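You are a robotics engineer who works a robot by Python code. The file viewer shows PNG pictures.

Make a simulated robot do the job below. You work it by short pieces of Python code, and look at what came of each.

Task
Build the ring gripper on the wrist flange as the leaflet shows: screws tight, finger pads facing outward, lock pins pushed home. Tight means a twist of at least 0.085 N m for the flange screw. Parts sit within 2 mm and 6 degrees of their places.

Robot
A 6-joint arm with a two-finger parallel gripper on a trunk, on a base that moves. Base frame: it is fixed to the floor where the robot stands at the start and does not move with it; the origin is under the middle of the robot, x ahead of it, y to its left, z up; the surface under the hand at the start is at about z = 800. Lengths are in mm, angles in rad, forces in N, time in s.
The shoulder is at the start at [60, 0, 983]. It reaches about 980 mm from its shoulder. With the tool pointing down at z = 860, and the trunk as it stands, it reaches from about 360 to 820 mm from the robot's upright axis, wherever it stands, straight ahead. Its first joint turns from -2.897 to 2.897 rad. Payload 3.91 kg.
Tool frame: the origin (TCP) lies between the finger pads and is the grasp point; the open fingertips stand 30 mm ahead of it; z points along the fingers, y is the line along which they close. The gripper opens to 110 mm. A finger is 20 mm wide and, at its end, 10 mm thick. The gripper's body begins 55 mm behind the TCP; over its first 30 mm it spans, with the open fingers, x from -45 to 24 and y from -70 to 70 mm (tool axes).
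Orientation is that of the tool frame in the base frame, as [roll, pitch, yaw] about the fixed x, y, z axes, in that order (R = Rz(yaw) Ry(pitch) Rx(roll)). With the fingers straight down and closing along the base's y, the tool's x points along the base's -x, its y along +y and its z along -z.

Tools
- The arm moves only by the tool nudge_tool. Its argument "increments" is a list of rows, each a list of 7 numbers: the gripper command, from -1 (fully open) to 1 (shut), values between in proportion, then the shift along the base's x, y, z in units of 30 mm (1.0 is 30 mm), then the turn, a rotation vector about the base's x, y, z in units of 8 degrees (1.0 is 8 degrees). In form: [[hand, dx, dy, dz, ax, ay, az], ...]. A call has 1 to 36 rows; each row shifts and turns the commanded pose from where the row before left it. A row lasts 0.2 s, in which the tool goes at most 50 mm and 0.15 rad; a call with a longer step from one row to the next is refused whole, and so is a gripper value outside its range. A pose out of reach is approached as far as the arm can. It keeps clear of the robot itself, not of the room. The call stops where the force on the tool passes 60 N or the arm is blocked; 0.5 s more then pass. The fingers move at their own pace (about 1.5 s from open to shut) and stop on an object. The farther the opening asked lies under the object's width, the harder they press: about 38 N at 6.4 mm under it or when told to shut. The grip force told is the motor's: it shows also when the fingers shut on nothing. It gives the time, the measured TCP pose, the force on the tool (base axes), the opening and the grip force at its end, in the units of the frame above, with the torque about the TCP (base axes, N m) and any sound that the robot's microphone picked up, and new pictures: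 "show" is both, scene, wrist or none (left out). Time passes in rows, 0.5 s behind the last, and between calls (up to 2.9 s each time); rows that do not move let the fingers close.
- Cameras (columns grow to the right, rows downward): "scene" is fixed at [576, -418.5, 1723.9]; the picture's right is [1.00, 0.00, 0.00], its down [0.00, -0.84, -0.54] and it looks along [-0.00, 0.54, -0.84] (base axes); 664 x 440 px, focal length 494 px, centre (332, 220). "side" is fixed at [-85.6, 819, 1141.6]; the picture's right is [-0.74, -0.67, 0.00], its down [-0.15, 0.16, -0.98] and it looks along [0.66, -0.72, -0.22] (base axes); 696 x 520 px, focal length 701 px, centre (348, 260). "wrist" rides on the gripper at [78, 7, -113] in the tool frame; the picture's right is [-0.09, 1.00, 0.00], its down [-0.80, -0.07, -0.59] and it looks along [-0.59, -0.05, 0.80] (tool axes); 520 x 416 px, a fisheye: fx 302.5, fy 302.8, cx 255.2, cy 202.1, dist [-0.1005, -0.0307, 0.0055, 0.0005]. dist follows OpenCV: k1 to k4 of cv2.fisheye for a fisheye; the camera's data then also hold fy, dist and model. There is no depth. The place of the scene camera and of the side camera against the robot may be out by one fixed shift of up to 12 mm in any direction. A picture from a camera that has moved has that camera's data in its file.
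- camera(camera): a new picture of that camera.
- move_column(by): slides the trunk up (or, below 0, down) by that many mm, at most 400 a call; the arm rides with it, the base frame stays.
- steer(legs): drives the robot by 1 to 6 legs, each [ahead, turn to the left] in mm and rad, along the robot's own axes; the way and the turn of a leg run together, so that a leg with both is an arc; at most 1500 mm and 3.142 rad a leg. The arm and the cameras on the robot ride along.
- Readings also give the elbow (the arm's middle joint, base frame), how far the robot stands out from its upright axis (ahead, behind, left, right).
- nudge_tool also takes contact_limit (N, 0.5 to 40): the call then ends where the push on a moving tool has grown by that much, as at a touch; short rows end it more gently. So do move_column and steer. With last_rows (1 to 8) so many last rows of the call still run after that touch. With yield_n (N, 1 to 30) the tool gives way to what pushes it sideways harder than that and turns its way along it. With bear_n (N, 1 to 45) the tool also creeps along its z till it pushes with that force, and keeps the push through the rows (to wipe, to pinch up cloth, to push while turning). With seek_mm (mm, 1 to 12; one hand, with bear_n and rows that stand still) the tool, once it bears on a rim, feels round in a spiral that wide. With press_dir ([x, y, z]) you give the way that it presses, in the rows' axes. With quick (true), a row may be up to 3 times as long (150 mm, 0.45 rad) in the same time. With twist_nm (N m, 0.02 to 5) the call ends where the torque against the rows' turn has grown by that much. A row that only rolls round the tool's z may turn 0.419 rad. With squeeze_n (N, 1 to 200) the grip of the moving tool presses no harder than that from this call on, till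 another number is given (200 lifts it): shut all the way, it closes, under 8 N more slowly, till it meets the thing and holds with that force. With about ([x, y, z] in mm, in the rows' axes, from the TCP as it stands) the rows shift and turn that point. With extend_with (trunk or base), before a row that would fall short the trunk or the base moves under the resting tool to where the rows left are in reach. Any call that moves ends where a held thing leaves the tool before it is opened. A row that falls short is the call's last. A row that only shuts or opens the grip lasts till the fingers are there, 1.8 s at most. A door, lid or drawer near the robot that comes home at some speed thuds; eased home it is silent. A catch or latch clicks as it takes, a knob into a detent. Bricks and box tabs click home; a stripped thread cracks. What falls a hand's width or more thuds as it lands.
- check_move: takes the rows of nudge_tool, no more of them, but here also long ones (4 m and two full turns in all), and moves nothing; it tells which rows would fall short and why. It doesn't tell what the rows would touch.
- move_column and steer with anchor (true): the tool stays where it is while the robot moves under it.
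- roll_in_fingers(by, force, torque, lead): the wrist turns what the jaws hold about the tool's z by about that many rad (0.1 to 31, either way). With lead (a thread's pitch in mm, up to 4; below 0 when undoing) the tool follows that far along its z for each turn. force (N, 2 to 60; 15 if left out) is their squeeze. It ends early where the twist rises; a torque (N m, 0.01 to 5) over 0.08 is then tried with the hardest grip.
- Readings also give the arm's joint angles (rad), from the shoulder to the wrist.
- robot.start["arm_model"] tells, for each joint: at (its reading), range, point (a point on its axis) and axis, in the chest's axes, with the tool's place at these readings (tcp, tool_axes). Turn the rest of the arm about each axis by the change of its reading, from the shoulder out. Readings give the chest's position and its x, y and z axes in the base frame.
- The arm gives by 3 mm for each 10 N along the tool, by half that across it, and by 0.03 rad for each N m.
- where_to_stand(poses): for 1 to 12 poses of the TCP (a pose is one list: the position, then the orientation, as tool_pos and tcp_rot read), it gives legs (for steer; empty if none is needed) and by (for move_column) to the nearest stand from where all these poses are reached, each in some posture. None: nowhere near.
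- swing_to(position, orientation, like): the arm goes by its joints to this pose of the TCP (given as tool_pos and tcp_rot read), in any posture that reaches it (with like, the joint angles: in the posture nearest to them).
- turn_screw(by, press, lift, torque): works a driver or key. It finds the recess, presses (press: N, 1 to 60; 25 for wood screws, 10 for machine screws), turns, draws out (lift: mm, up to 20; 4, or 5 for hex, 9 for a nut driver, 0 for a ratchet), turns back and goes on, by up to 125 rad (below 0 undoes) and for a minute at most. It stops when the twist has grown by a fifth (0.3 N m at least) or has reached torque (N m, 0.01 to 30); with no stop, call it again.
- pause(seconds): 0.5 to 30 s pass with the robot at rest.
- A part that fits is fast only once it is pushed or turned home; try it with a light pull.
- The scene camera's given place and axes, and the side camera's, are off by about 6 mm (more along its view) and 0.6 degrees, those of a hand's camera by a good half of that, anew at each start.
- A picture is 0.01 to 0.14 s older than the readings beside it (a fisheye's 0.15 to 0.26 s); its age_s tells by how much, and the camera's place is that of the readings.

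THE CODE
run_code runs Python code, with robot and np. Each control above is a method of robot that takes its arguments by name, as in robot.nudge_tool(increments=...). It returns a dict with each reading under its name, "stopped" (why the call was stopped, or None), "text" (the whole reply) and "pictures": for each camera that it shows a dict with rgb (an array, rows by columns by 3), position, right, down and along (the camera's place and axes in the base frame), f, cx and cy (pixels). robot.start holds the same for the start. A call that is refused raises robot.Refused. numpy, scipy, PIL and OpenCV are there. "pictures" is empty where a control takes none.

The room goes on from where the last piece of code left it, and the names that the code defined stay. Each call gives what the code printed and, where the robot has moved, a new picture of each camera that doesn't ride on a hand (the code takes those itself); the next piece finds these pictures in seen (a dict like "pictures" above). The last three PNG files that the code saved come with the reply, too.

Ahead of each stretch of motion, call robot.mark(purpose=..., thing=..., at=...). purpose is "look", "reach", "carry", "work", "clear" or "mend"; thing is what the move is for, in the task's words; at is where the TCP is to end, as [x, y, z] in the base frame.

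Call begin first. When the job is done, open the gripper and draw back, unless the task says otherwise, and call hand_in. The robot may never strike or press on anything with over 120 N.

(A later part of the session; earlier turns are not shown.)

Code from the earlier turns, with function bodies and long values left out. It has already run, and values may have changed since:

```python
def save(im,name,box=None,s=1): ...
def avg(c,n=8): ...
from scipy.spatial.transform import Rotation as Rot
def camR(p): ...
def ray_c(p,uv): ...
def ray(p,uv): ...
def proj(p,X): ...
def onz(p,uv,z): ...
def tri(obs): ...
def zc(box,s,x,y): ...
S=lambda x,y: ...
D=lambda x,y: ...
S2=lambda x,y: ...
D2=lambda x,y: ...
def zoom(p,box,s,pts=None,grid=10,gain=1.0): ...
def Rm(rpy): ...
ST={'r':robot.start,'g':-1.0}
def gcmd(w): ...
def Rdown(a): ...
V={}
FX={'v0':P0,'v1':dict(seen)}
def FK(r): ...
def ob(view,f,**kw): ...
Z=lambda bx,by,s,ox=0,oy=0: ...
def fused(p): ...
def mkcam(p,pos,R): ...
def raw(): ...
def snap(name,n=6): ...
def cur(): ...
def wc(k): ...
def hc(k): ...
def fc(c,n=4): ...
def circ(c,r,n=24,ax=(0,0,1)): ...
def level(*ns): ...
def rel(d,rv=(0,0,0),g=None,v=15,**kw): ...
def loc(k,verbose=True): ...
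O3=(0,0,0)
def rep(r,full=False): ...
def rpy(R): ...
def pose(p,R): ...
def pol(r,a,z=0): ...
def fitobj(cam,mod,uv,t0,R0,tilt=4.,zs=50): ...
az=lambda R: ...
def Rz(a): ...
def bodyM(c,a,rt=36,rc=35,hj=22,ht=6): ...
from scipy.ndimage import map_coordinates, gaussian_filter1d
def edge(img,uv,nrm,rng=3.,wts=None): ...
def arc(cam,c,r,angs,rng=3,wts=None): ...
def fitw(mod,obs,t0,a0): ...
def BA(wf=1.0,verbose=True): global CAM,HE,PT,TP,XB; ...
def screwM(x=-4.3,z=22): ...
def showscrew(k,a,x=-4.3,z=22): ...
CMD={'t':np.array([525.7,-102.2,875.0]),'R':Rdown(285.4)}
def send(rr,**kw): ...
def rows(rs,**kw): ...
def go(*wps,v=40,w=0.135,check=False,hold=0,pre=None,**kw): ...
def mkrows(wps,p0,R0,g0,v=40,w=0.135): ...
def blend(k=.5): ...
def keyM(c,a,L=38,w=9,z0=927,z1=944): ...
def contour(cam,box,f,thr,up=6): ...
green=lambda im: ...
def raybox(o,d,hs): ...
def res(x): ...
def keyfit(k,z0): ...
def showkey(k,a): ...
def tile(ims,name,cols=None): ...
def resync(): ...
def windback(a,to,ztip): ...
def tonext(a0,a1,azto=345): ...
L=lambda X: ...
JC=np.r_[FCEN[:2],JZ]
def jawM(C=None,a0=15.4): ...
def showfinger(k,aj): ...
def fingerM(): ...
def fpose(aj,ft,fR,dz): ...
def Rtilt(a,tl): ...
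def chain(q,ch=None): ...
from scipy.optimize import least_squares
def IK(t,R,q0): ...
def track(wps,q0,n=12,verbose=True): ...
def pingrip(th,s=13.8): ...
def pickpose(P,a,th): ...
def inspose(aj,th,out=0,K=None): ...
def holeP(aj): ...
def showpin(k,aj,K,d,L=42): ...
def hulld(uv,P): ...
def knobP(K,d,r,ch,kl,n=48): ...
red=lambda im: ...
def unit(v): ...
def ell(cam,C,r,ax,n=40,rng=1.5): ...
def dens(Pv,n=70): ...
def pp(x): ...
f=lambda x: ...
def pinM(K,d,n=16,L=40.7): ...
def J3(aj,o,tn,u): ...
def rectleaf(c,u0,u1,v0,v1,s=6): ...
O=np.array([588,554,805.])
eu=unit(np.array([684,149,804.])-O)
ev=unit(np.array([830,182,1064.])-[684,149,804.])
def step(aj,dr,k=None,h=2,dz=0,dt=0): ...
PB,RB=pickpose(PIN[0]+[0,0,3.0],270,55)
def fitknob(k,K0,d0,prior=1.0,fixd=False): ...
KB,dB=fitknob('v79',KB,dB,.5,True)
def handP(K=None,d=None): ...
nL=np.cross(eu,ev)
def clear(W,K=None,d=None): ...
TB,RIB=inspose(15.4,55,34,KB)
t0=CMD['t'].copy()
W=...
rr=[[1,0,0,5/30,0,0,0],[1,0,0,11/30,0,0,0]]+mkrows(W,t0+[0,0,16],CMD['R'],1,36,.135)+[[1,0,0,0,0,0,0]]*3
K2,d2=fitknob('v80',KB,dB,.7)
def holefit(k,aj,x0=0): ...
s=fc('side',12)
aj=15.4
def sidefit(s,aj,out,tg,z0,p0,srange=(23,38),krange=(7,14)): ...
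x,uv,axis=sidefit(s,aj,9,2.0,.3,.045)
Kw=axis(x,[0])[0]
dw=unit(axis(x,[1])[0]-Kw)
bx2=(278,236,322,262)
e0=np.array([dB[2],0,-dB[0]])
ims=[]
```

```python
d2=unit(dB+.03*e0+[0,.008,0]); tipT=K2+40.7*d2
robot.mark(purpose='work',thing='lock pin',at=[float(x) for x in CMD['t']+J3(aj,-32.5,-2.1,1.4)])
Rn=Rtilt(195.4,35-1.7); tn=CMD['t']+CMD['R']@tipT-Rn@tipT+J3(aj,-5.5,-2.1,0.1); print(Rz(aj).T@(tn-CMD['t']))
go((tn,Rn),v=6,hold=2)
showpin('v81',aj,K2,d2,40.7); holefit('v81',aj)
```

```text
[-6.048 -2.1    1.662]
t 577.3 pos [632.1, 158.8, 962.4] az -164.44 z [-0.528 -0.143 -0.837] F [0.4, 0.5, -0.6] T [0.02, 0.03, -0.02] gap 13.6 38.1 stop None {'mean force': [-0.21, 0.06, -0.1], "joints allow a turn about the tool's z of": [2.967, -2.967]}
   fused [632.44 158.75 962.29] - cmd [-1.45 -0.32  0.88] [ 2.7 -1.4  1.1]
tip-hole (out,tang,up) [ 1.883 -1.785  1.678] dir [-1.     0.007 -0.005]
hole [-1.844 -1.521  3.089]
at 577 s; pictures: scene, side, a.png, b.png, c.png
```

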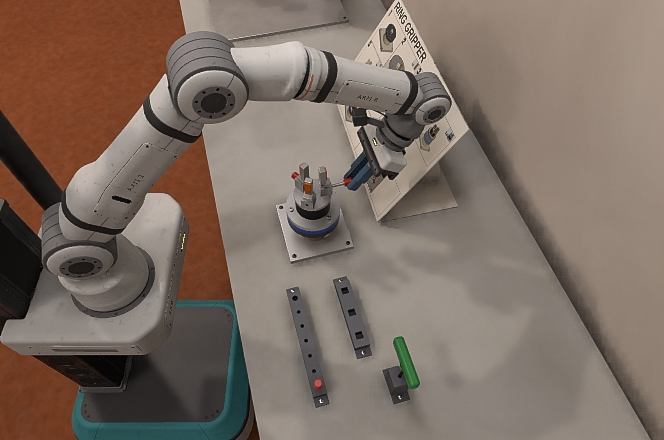

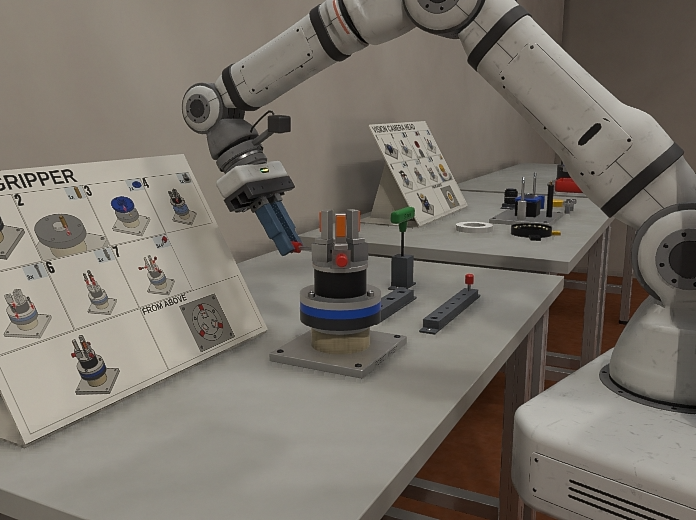

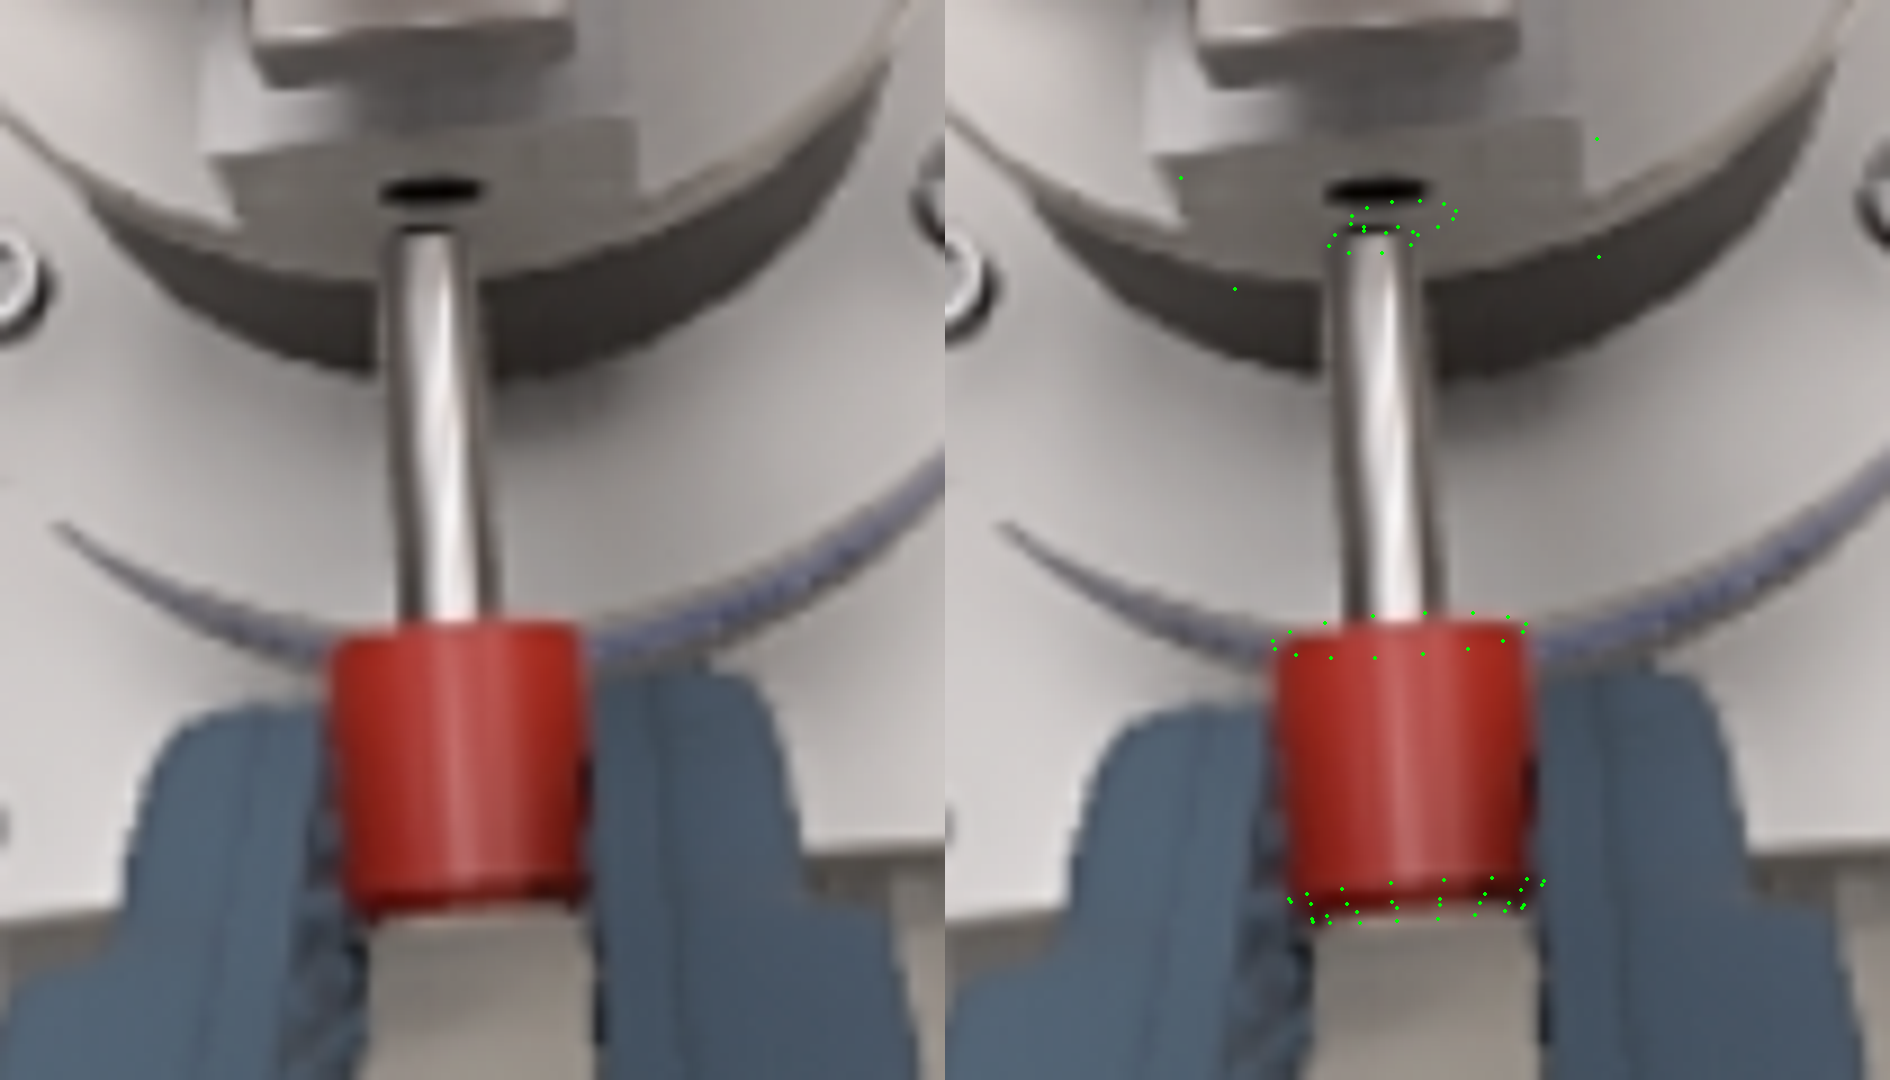

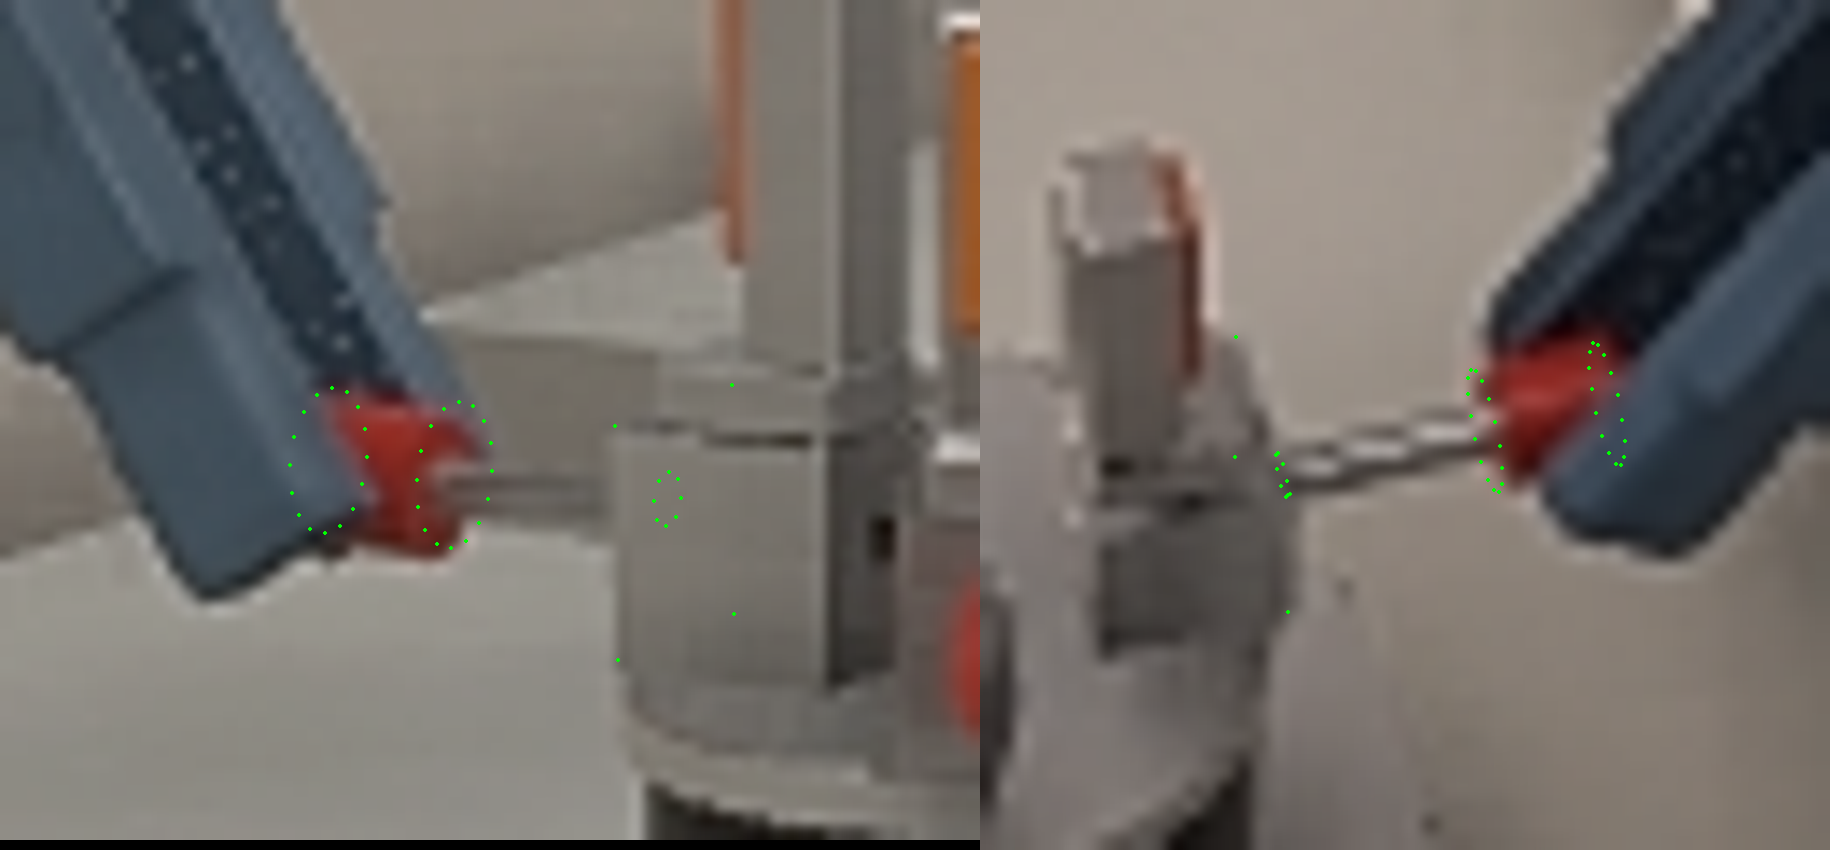

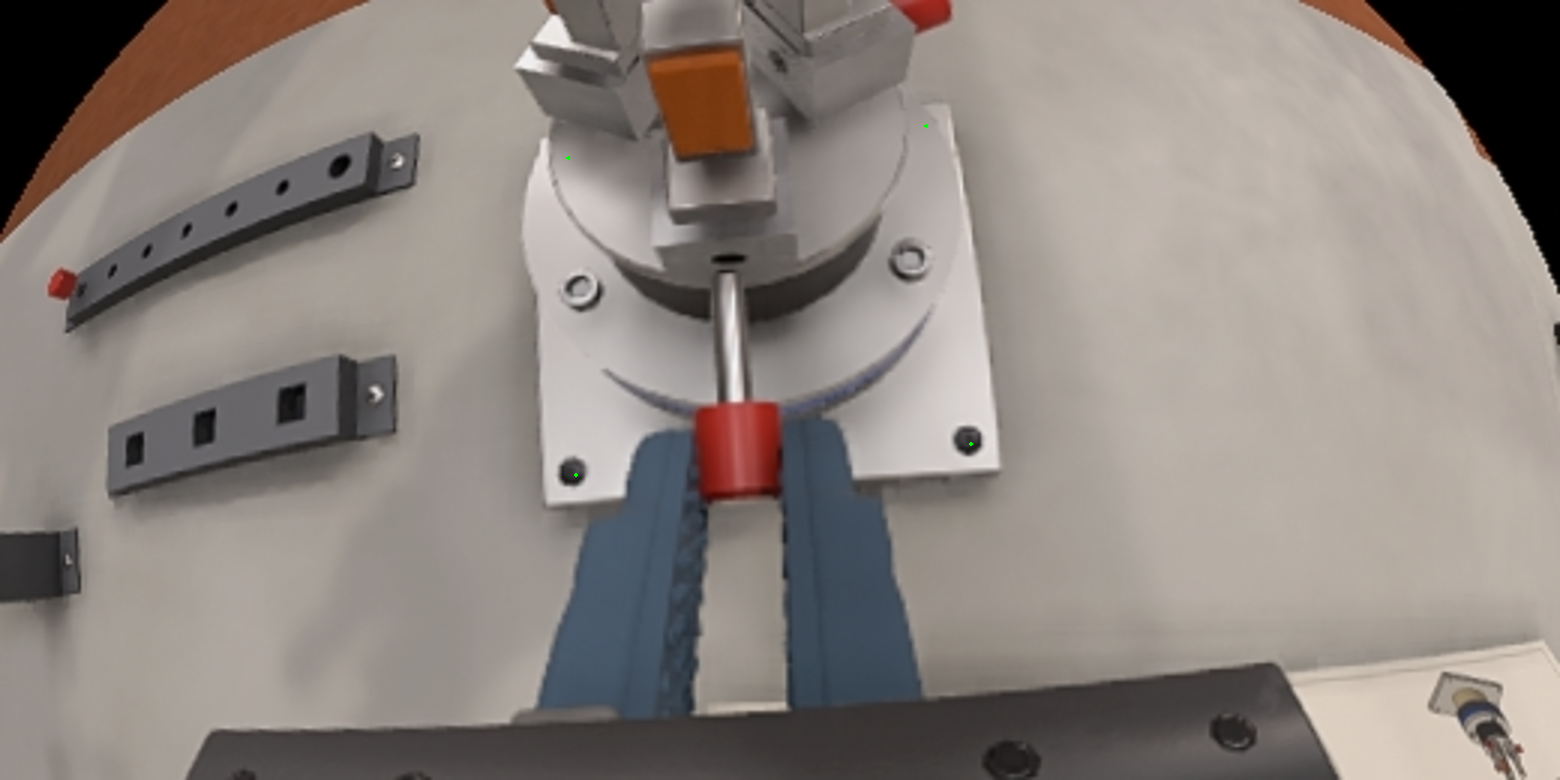

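```python
r=rows([(1,J3(aj,-2,.35,-.35))]+[(1,J3(aj,-2,0,0))]*2+[(1,J3(aj,-3.5,0,0))]*5+[(1,J3(aj,-2.5,0,0))]*3+[(1,O3)]*2,contact_limit=9)
print(Rz(aj).T@np.array(r['contact_force']))
showpin('v82',aj,K2,d2,40.7)
```

```text
t 578.8 pos [628.0, 159.4, 961.8] az -164.44 z [-0.529 -0.146 -0.836] F [0.1, -0.2, 0.4] T [-0.03, 0.02, 0.01] gap 13.6 38.1 stop stopped in row 5: the force on the tool changed by as much as was asked; the commanded pose now lies on the row's line, as far along as the tool got {"joints allow a turn about the tool's z of": [2.967, -2.967]}
   fused [628.38 158.76 962.28] - cmd [-0.22  0.79  1.22] [1.6 0.3 1.2]
[ 0.043 -0.219  0.4  ]
tip-hole (out,tang,up) [-2.062 -0.707  1.774] dir [-1.     0.007 -0.004]
at 579 s; pictures: scene, side, a.png, b.png, c.png
```

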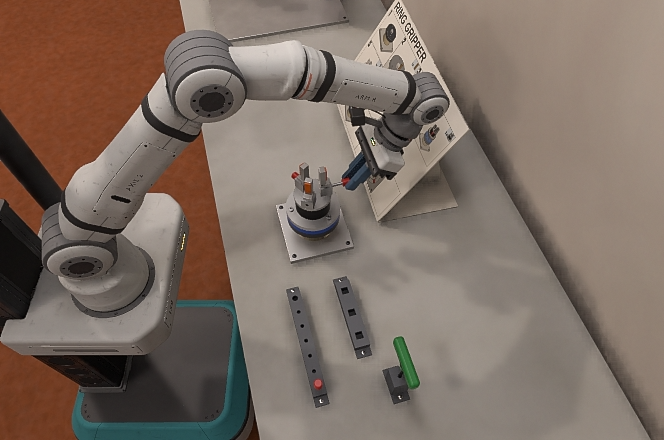

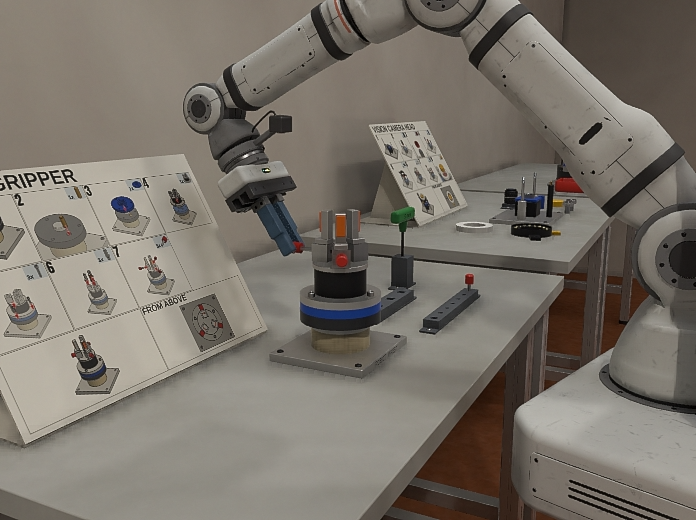

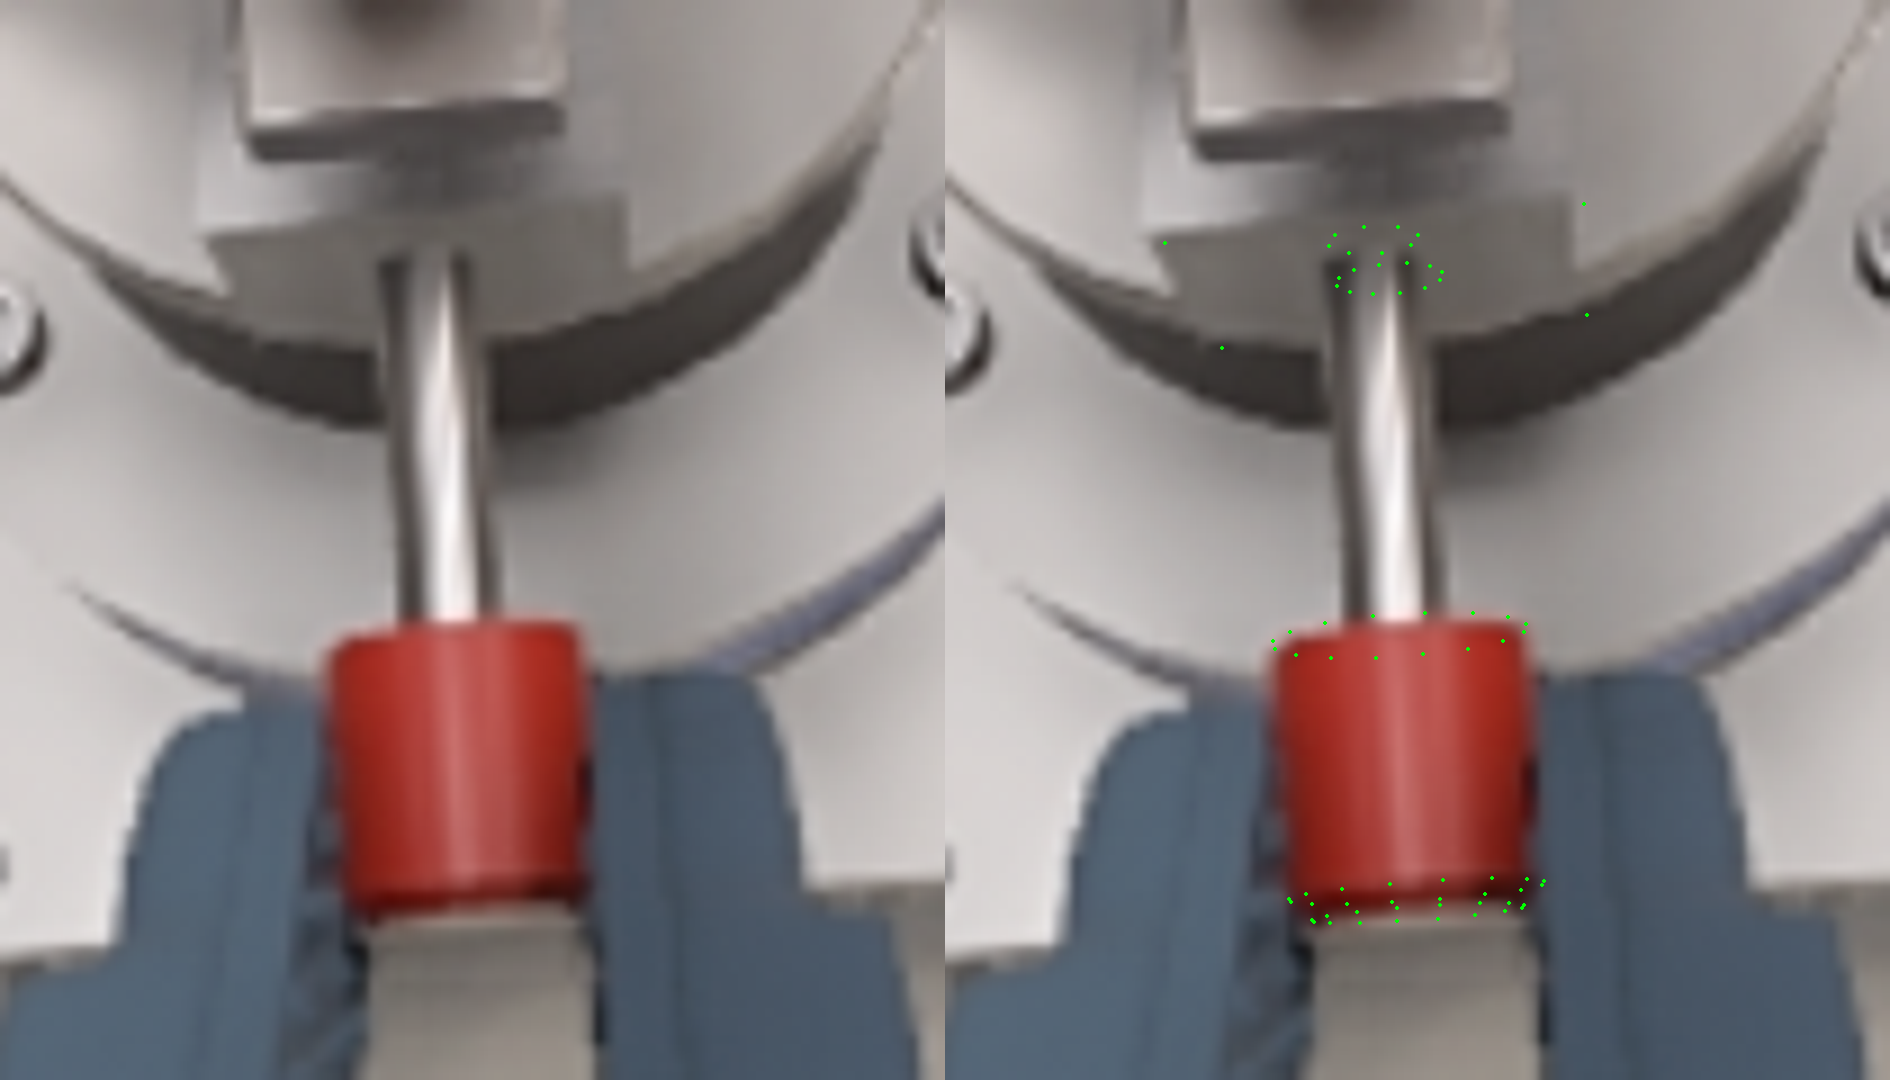

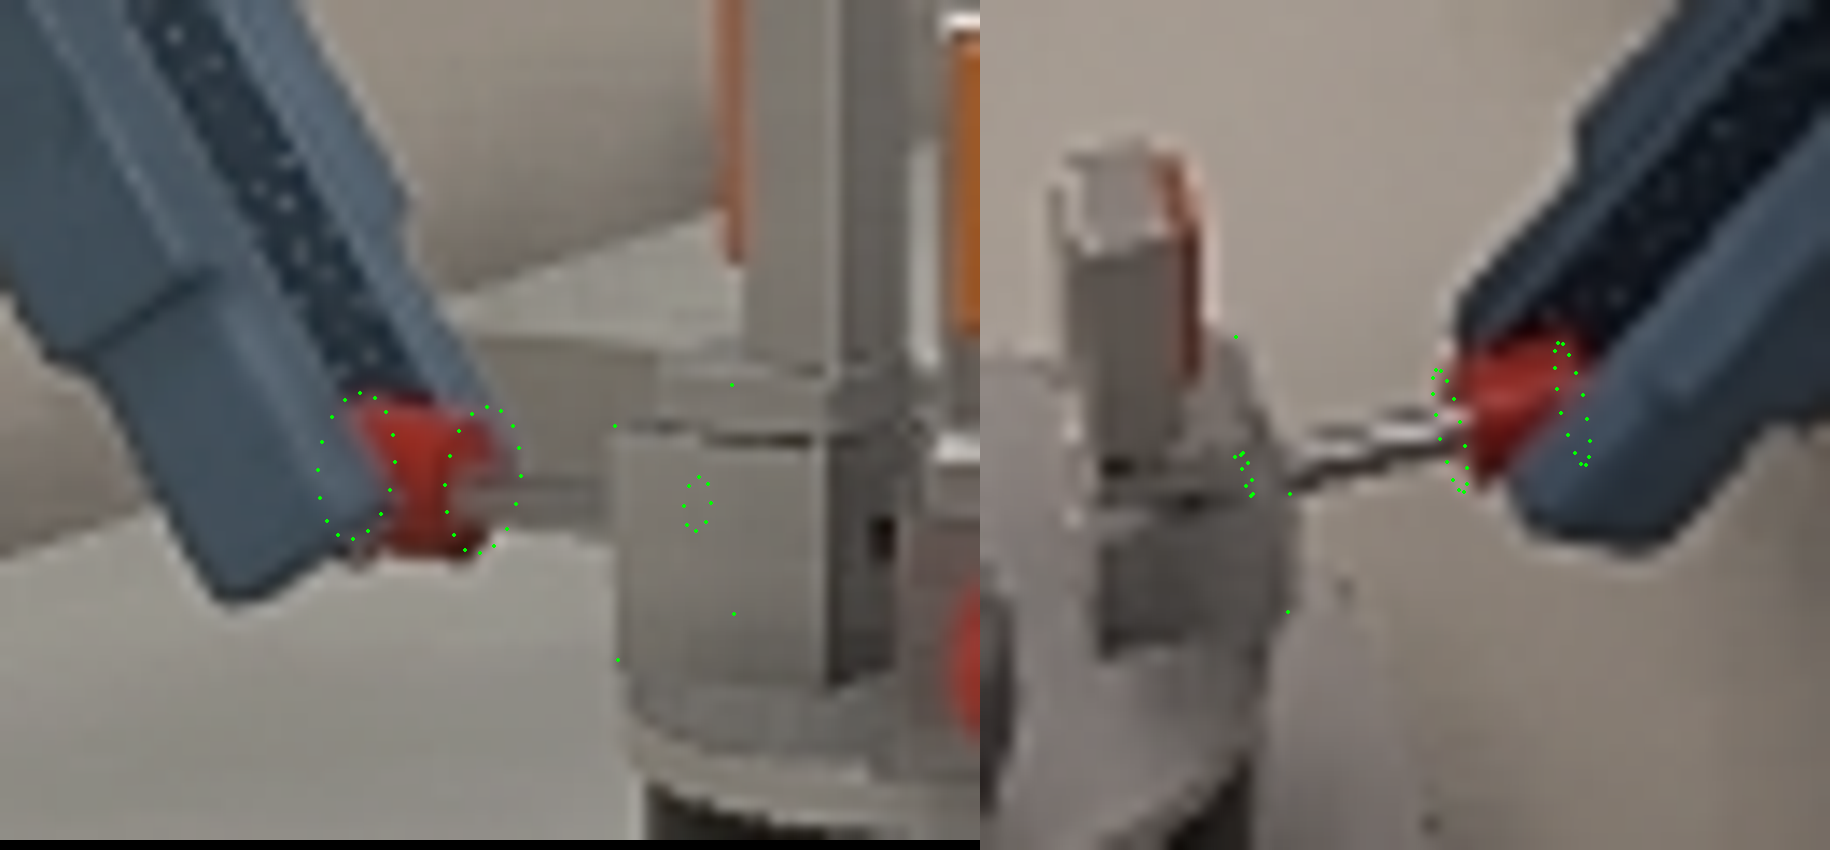

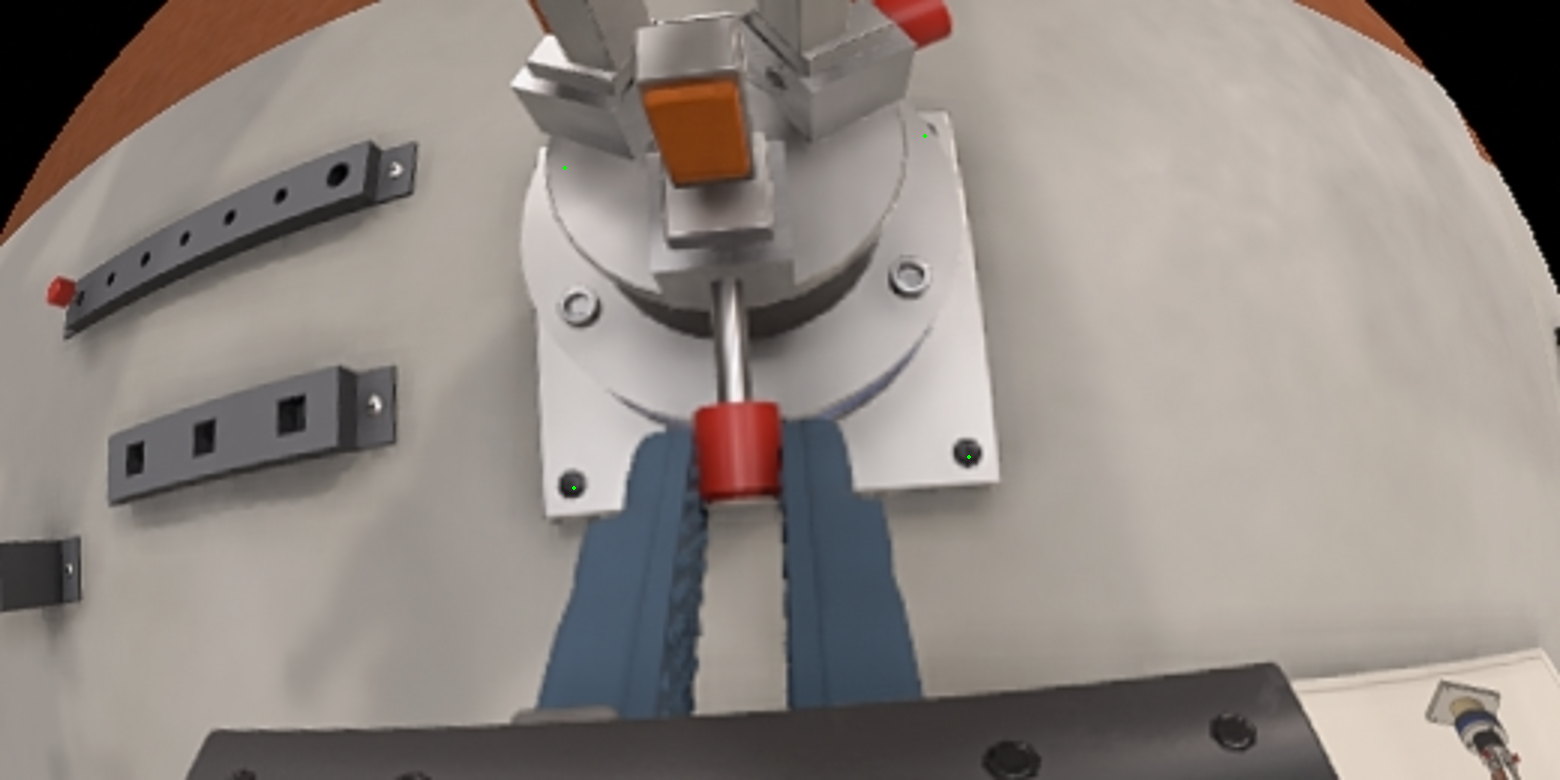

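```python
s=fc('side',14); t,R=fused(V['v82'])
Hin=holeP(aj)+J3(aj,-23.4,0,0)
Ml=np.vstack([circ(Hin,3.1,12,pol(1,aj)),pinM(holeP(aj)+J3(aj,39.8,0,0),-pol(1,aj))]+[circ(holeP(aj)+J3(aj,o,0,0),2.95,10,pol(1,aj)) for o in(10,17)])
bx2=(284,236,334,266)
tile([zoom(s,bx2,19,gain=1.3),zoom(s,bx2,19,proj(s,Ml),gain=1.3)],'a.png')
bg=(FX['v66']['side']['rgb'].astype(float)+FX['v65']['side']['rgb'])/2
np.set_printoptions(linewidth=200)
print(s['rgb'][243:256,303:313].mean(2).round()); print(bg[243:256,303:313].mean(2).round())
print(proj(s,np.array([holeP(aj)+J3(aj,o,0,0) for o in (8,12,16)])),proj(s,Hin))
print(s['rgb'][247:258,327:334].mean(2).round())
snap('v83'); tile([zoom(V[k],(215,78,272,112),11,gain=1.2) for k in('v81','v82','v83')],'b.png')
```

```text
[[ 75.  83.  84.  82.  82.  82.  82.  81.  80.  86.]
 [ 67.  77.  87.  82.  82.  82.  82.  79.  93. 105.]
 [ 58.  65.  87.  83.  81.  81.  82.  80.  87. 100.]
 [ 60.  61.  87.  80.  81.  83.  83.  81.  87.  99.]
 [ 55.  59.  63.  64.  65.  65.  69.  70.  83.  99.]
 [ 74.  74.  77.  77.  76.  74.  76.  72.  83.  97.]
 [ 66.  68.  71.  72.  72.  71.  71.  69.  81.  97.]
 [ 82.  90.  75.  78.  79.  79.  81.  79.  85.  97.]
 [152. 141. 135. 125. 125. 129. 105.  98.  94.  92.]
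 [137. 129. 128. 129. 130. 131. 132. 137. 122.  91.]
 [128. 126. 126. 125. 125. 126. 127. 129. 118.  89.]
 [129. 127. 127. 127. 126. 125. 126. 129. 116.  89.]
 [127. 127. 126. 127. 125. 126. 126. 128. 127.  86.]]
[[ 81.  80.  81.  82.  82.  82.  82.  81.  80.  85.]
 [ 81.  80.  81.  82.  82.  81.  81.  79.  93. 111.]
 [ 81.  80.  82.  83.  83.  82.  81.  79.  88. 100.]
 [ 78.  83.  83.  86.  88.  86.  82.  80.  89. 100.]
 [ 40.  42.  43.  49.  46.  44.  51.  55.  76. 100.]
 [ 40.  39.  40.  43.  46.  44.  36.  32.  69. 101.]
 [148. 130. 131. 132. 112.  90.  79.  68.  84.  97.]
 [132. 132. 133. 134. 134. 136. 139. 141. 124.  92.]
 [127. 127. 127. 127. 127. 128. 128. 131. 118.  90.]
 [128. 128. 128. 128. 128. 128. 128. 130. 118.  91.]
 [127. 127. 126. 126. 125. 126. 126. 129. 115.  89.]
 [129. 128. 128. 128. 128. 126. 127. 130. 116.  89.]
 [128. 128. 127. 127. 126. 127. 127. 130. 126.  86.]]
[[310.748 249.184]
 [308.254 248.917]
 [305.769 248.651]] [[330.645 251.315]]
[[42. 44. 46. 45. 51. 63. 57.]
 [44. 43. 46. 46. 48. 62. 54.]
 [43. 43. 46. 41. 46. 66. 58.]
 [43. 42. 47. 17.  9. 74. 67.]
 [42. 41. 49. 21. 15. 76. 64.]
 [40. 45. 50. 24. 19. 74. 63.]
 [39. 42. 50. 38. 42. 71. 61.]
 [36. 48. 49. 46. 49. 68. 59.]
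 [35. 45. 47. 44. 46. 64. 65.]
 [34. 44. 46. 44. 45. 60. 64.]
 [33. 43. 45. 44. 44. 58. 63.]]
at 579 s; pictures: a.png, b.png
```

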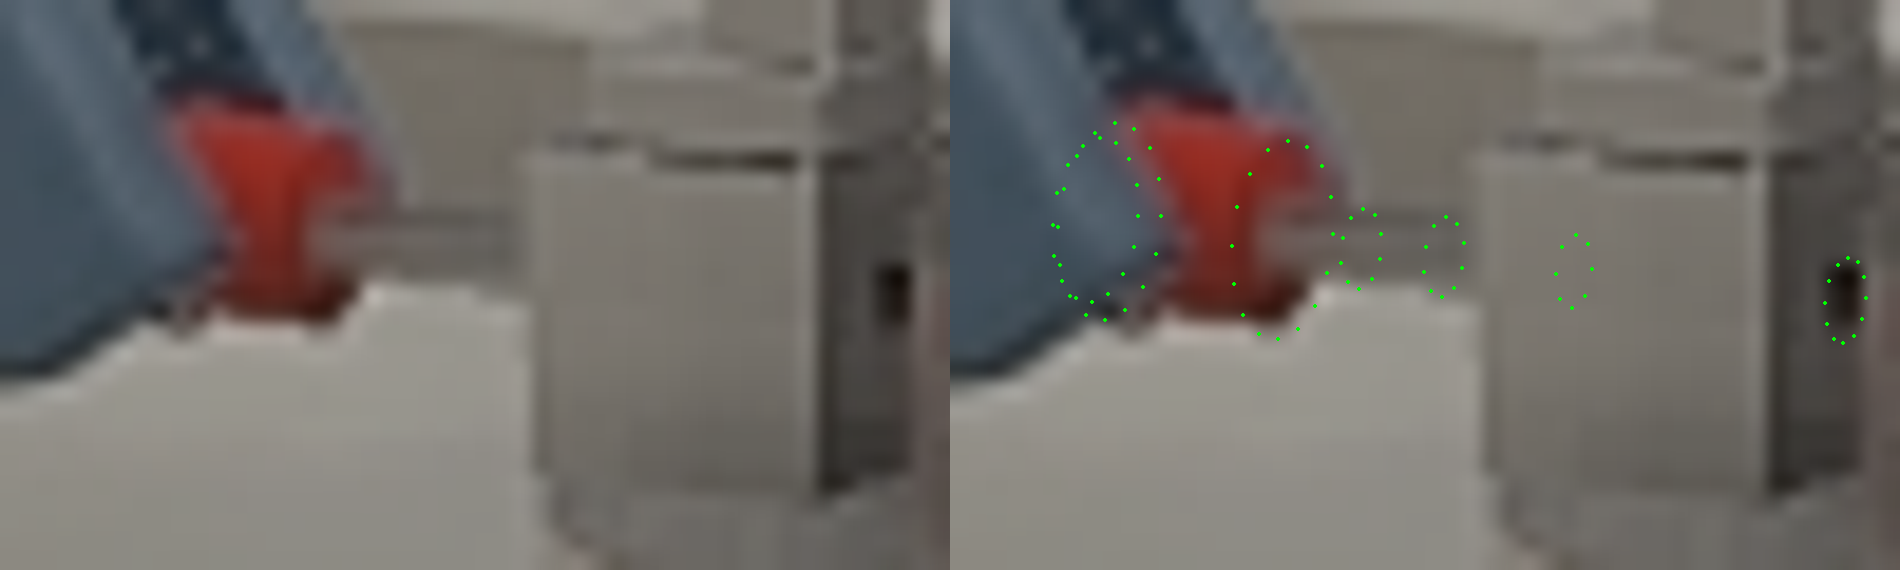

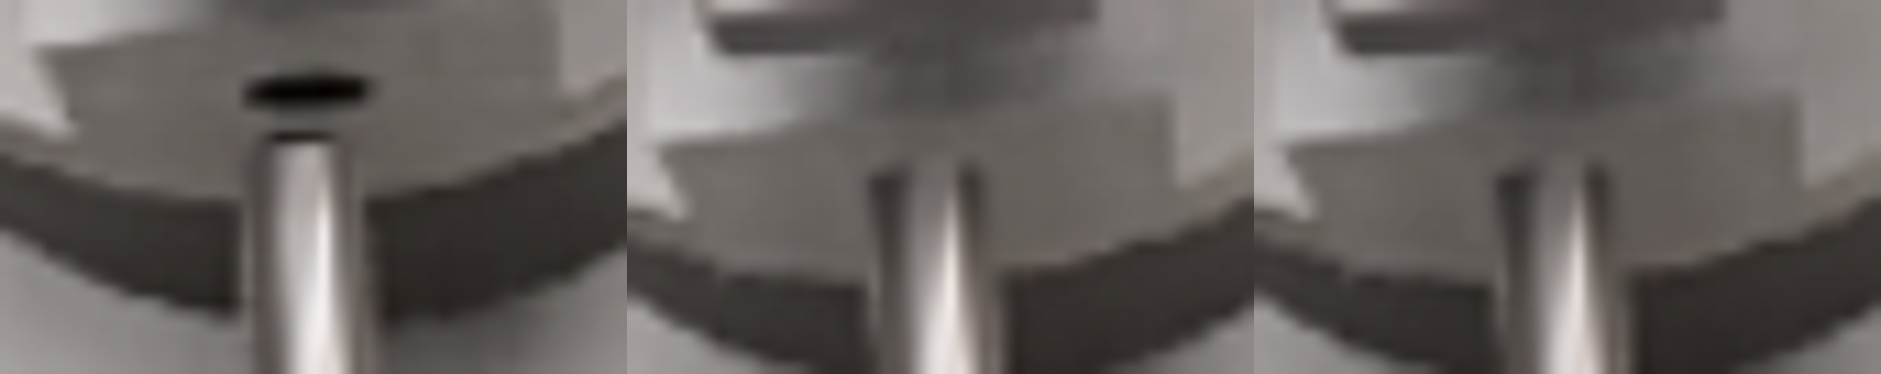

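```python
r=rows([(1,J3(aj,-.4,0,-.8)),(1,J3(aj,-1.5,0,0)),(1,J3(aj,-2,0,0))]+[(1,J3(aj,-3,0,0))]*6+[(1,J3(aj,-2,0,0))]*2+[(1,O3)]*2,contact_limit=9)
print(Rz(aj).T@np.array(r['contact_force']))
showpin('v84',aj,K2,d2,40.7)
```

```text
t 581.5 pos [611.3, 155.4, 962.3] az -164.55 z [-0.53  -0.145 -0.835] F [-0.1, 0.2, 1.7] T [0.01, 0.11, 0.0] gap 13.6 37.8 stop stopped in row 11: the force on the tool changed by as much as was asked; the commanded pose now lies on the row's line, as far along as the tool got {"joints allow a turn about the tool's z of": [2.967, -2.967]}
   fused [610.9  154.75 962.34] - cmd [-0.42  1.53  2.08] [1.1 2.2 0.9]
[-0.043  0.219  1.7  ]
tip-hole (out,tang,up) [-20.019   0.077   1.937] dir [-1.     0.007 -0.002]
at 581 s; pictures: scene, side, a.png, b.png, c.png
```

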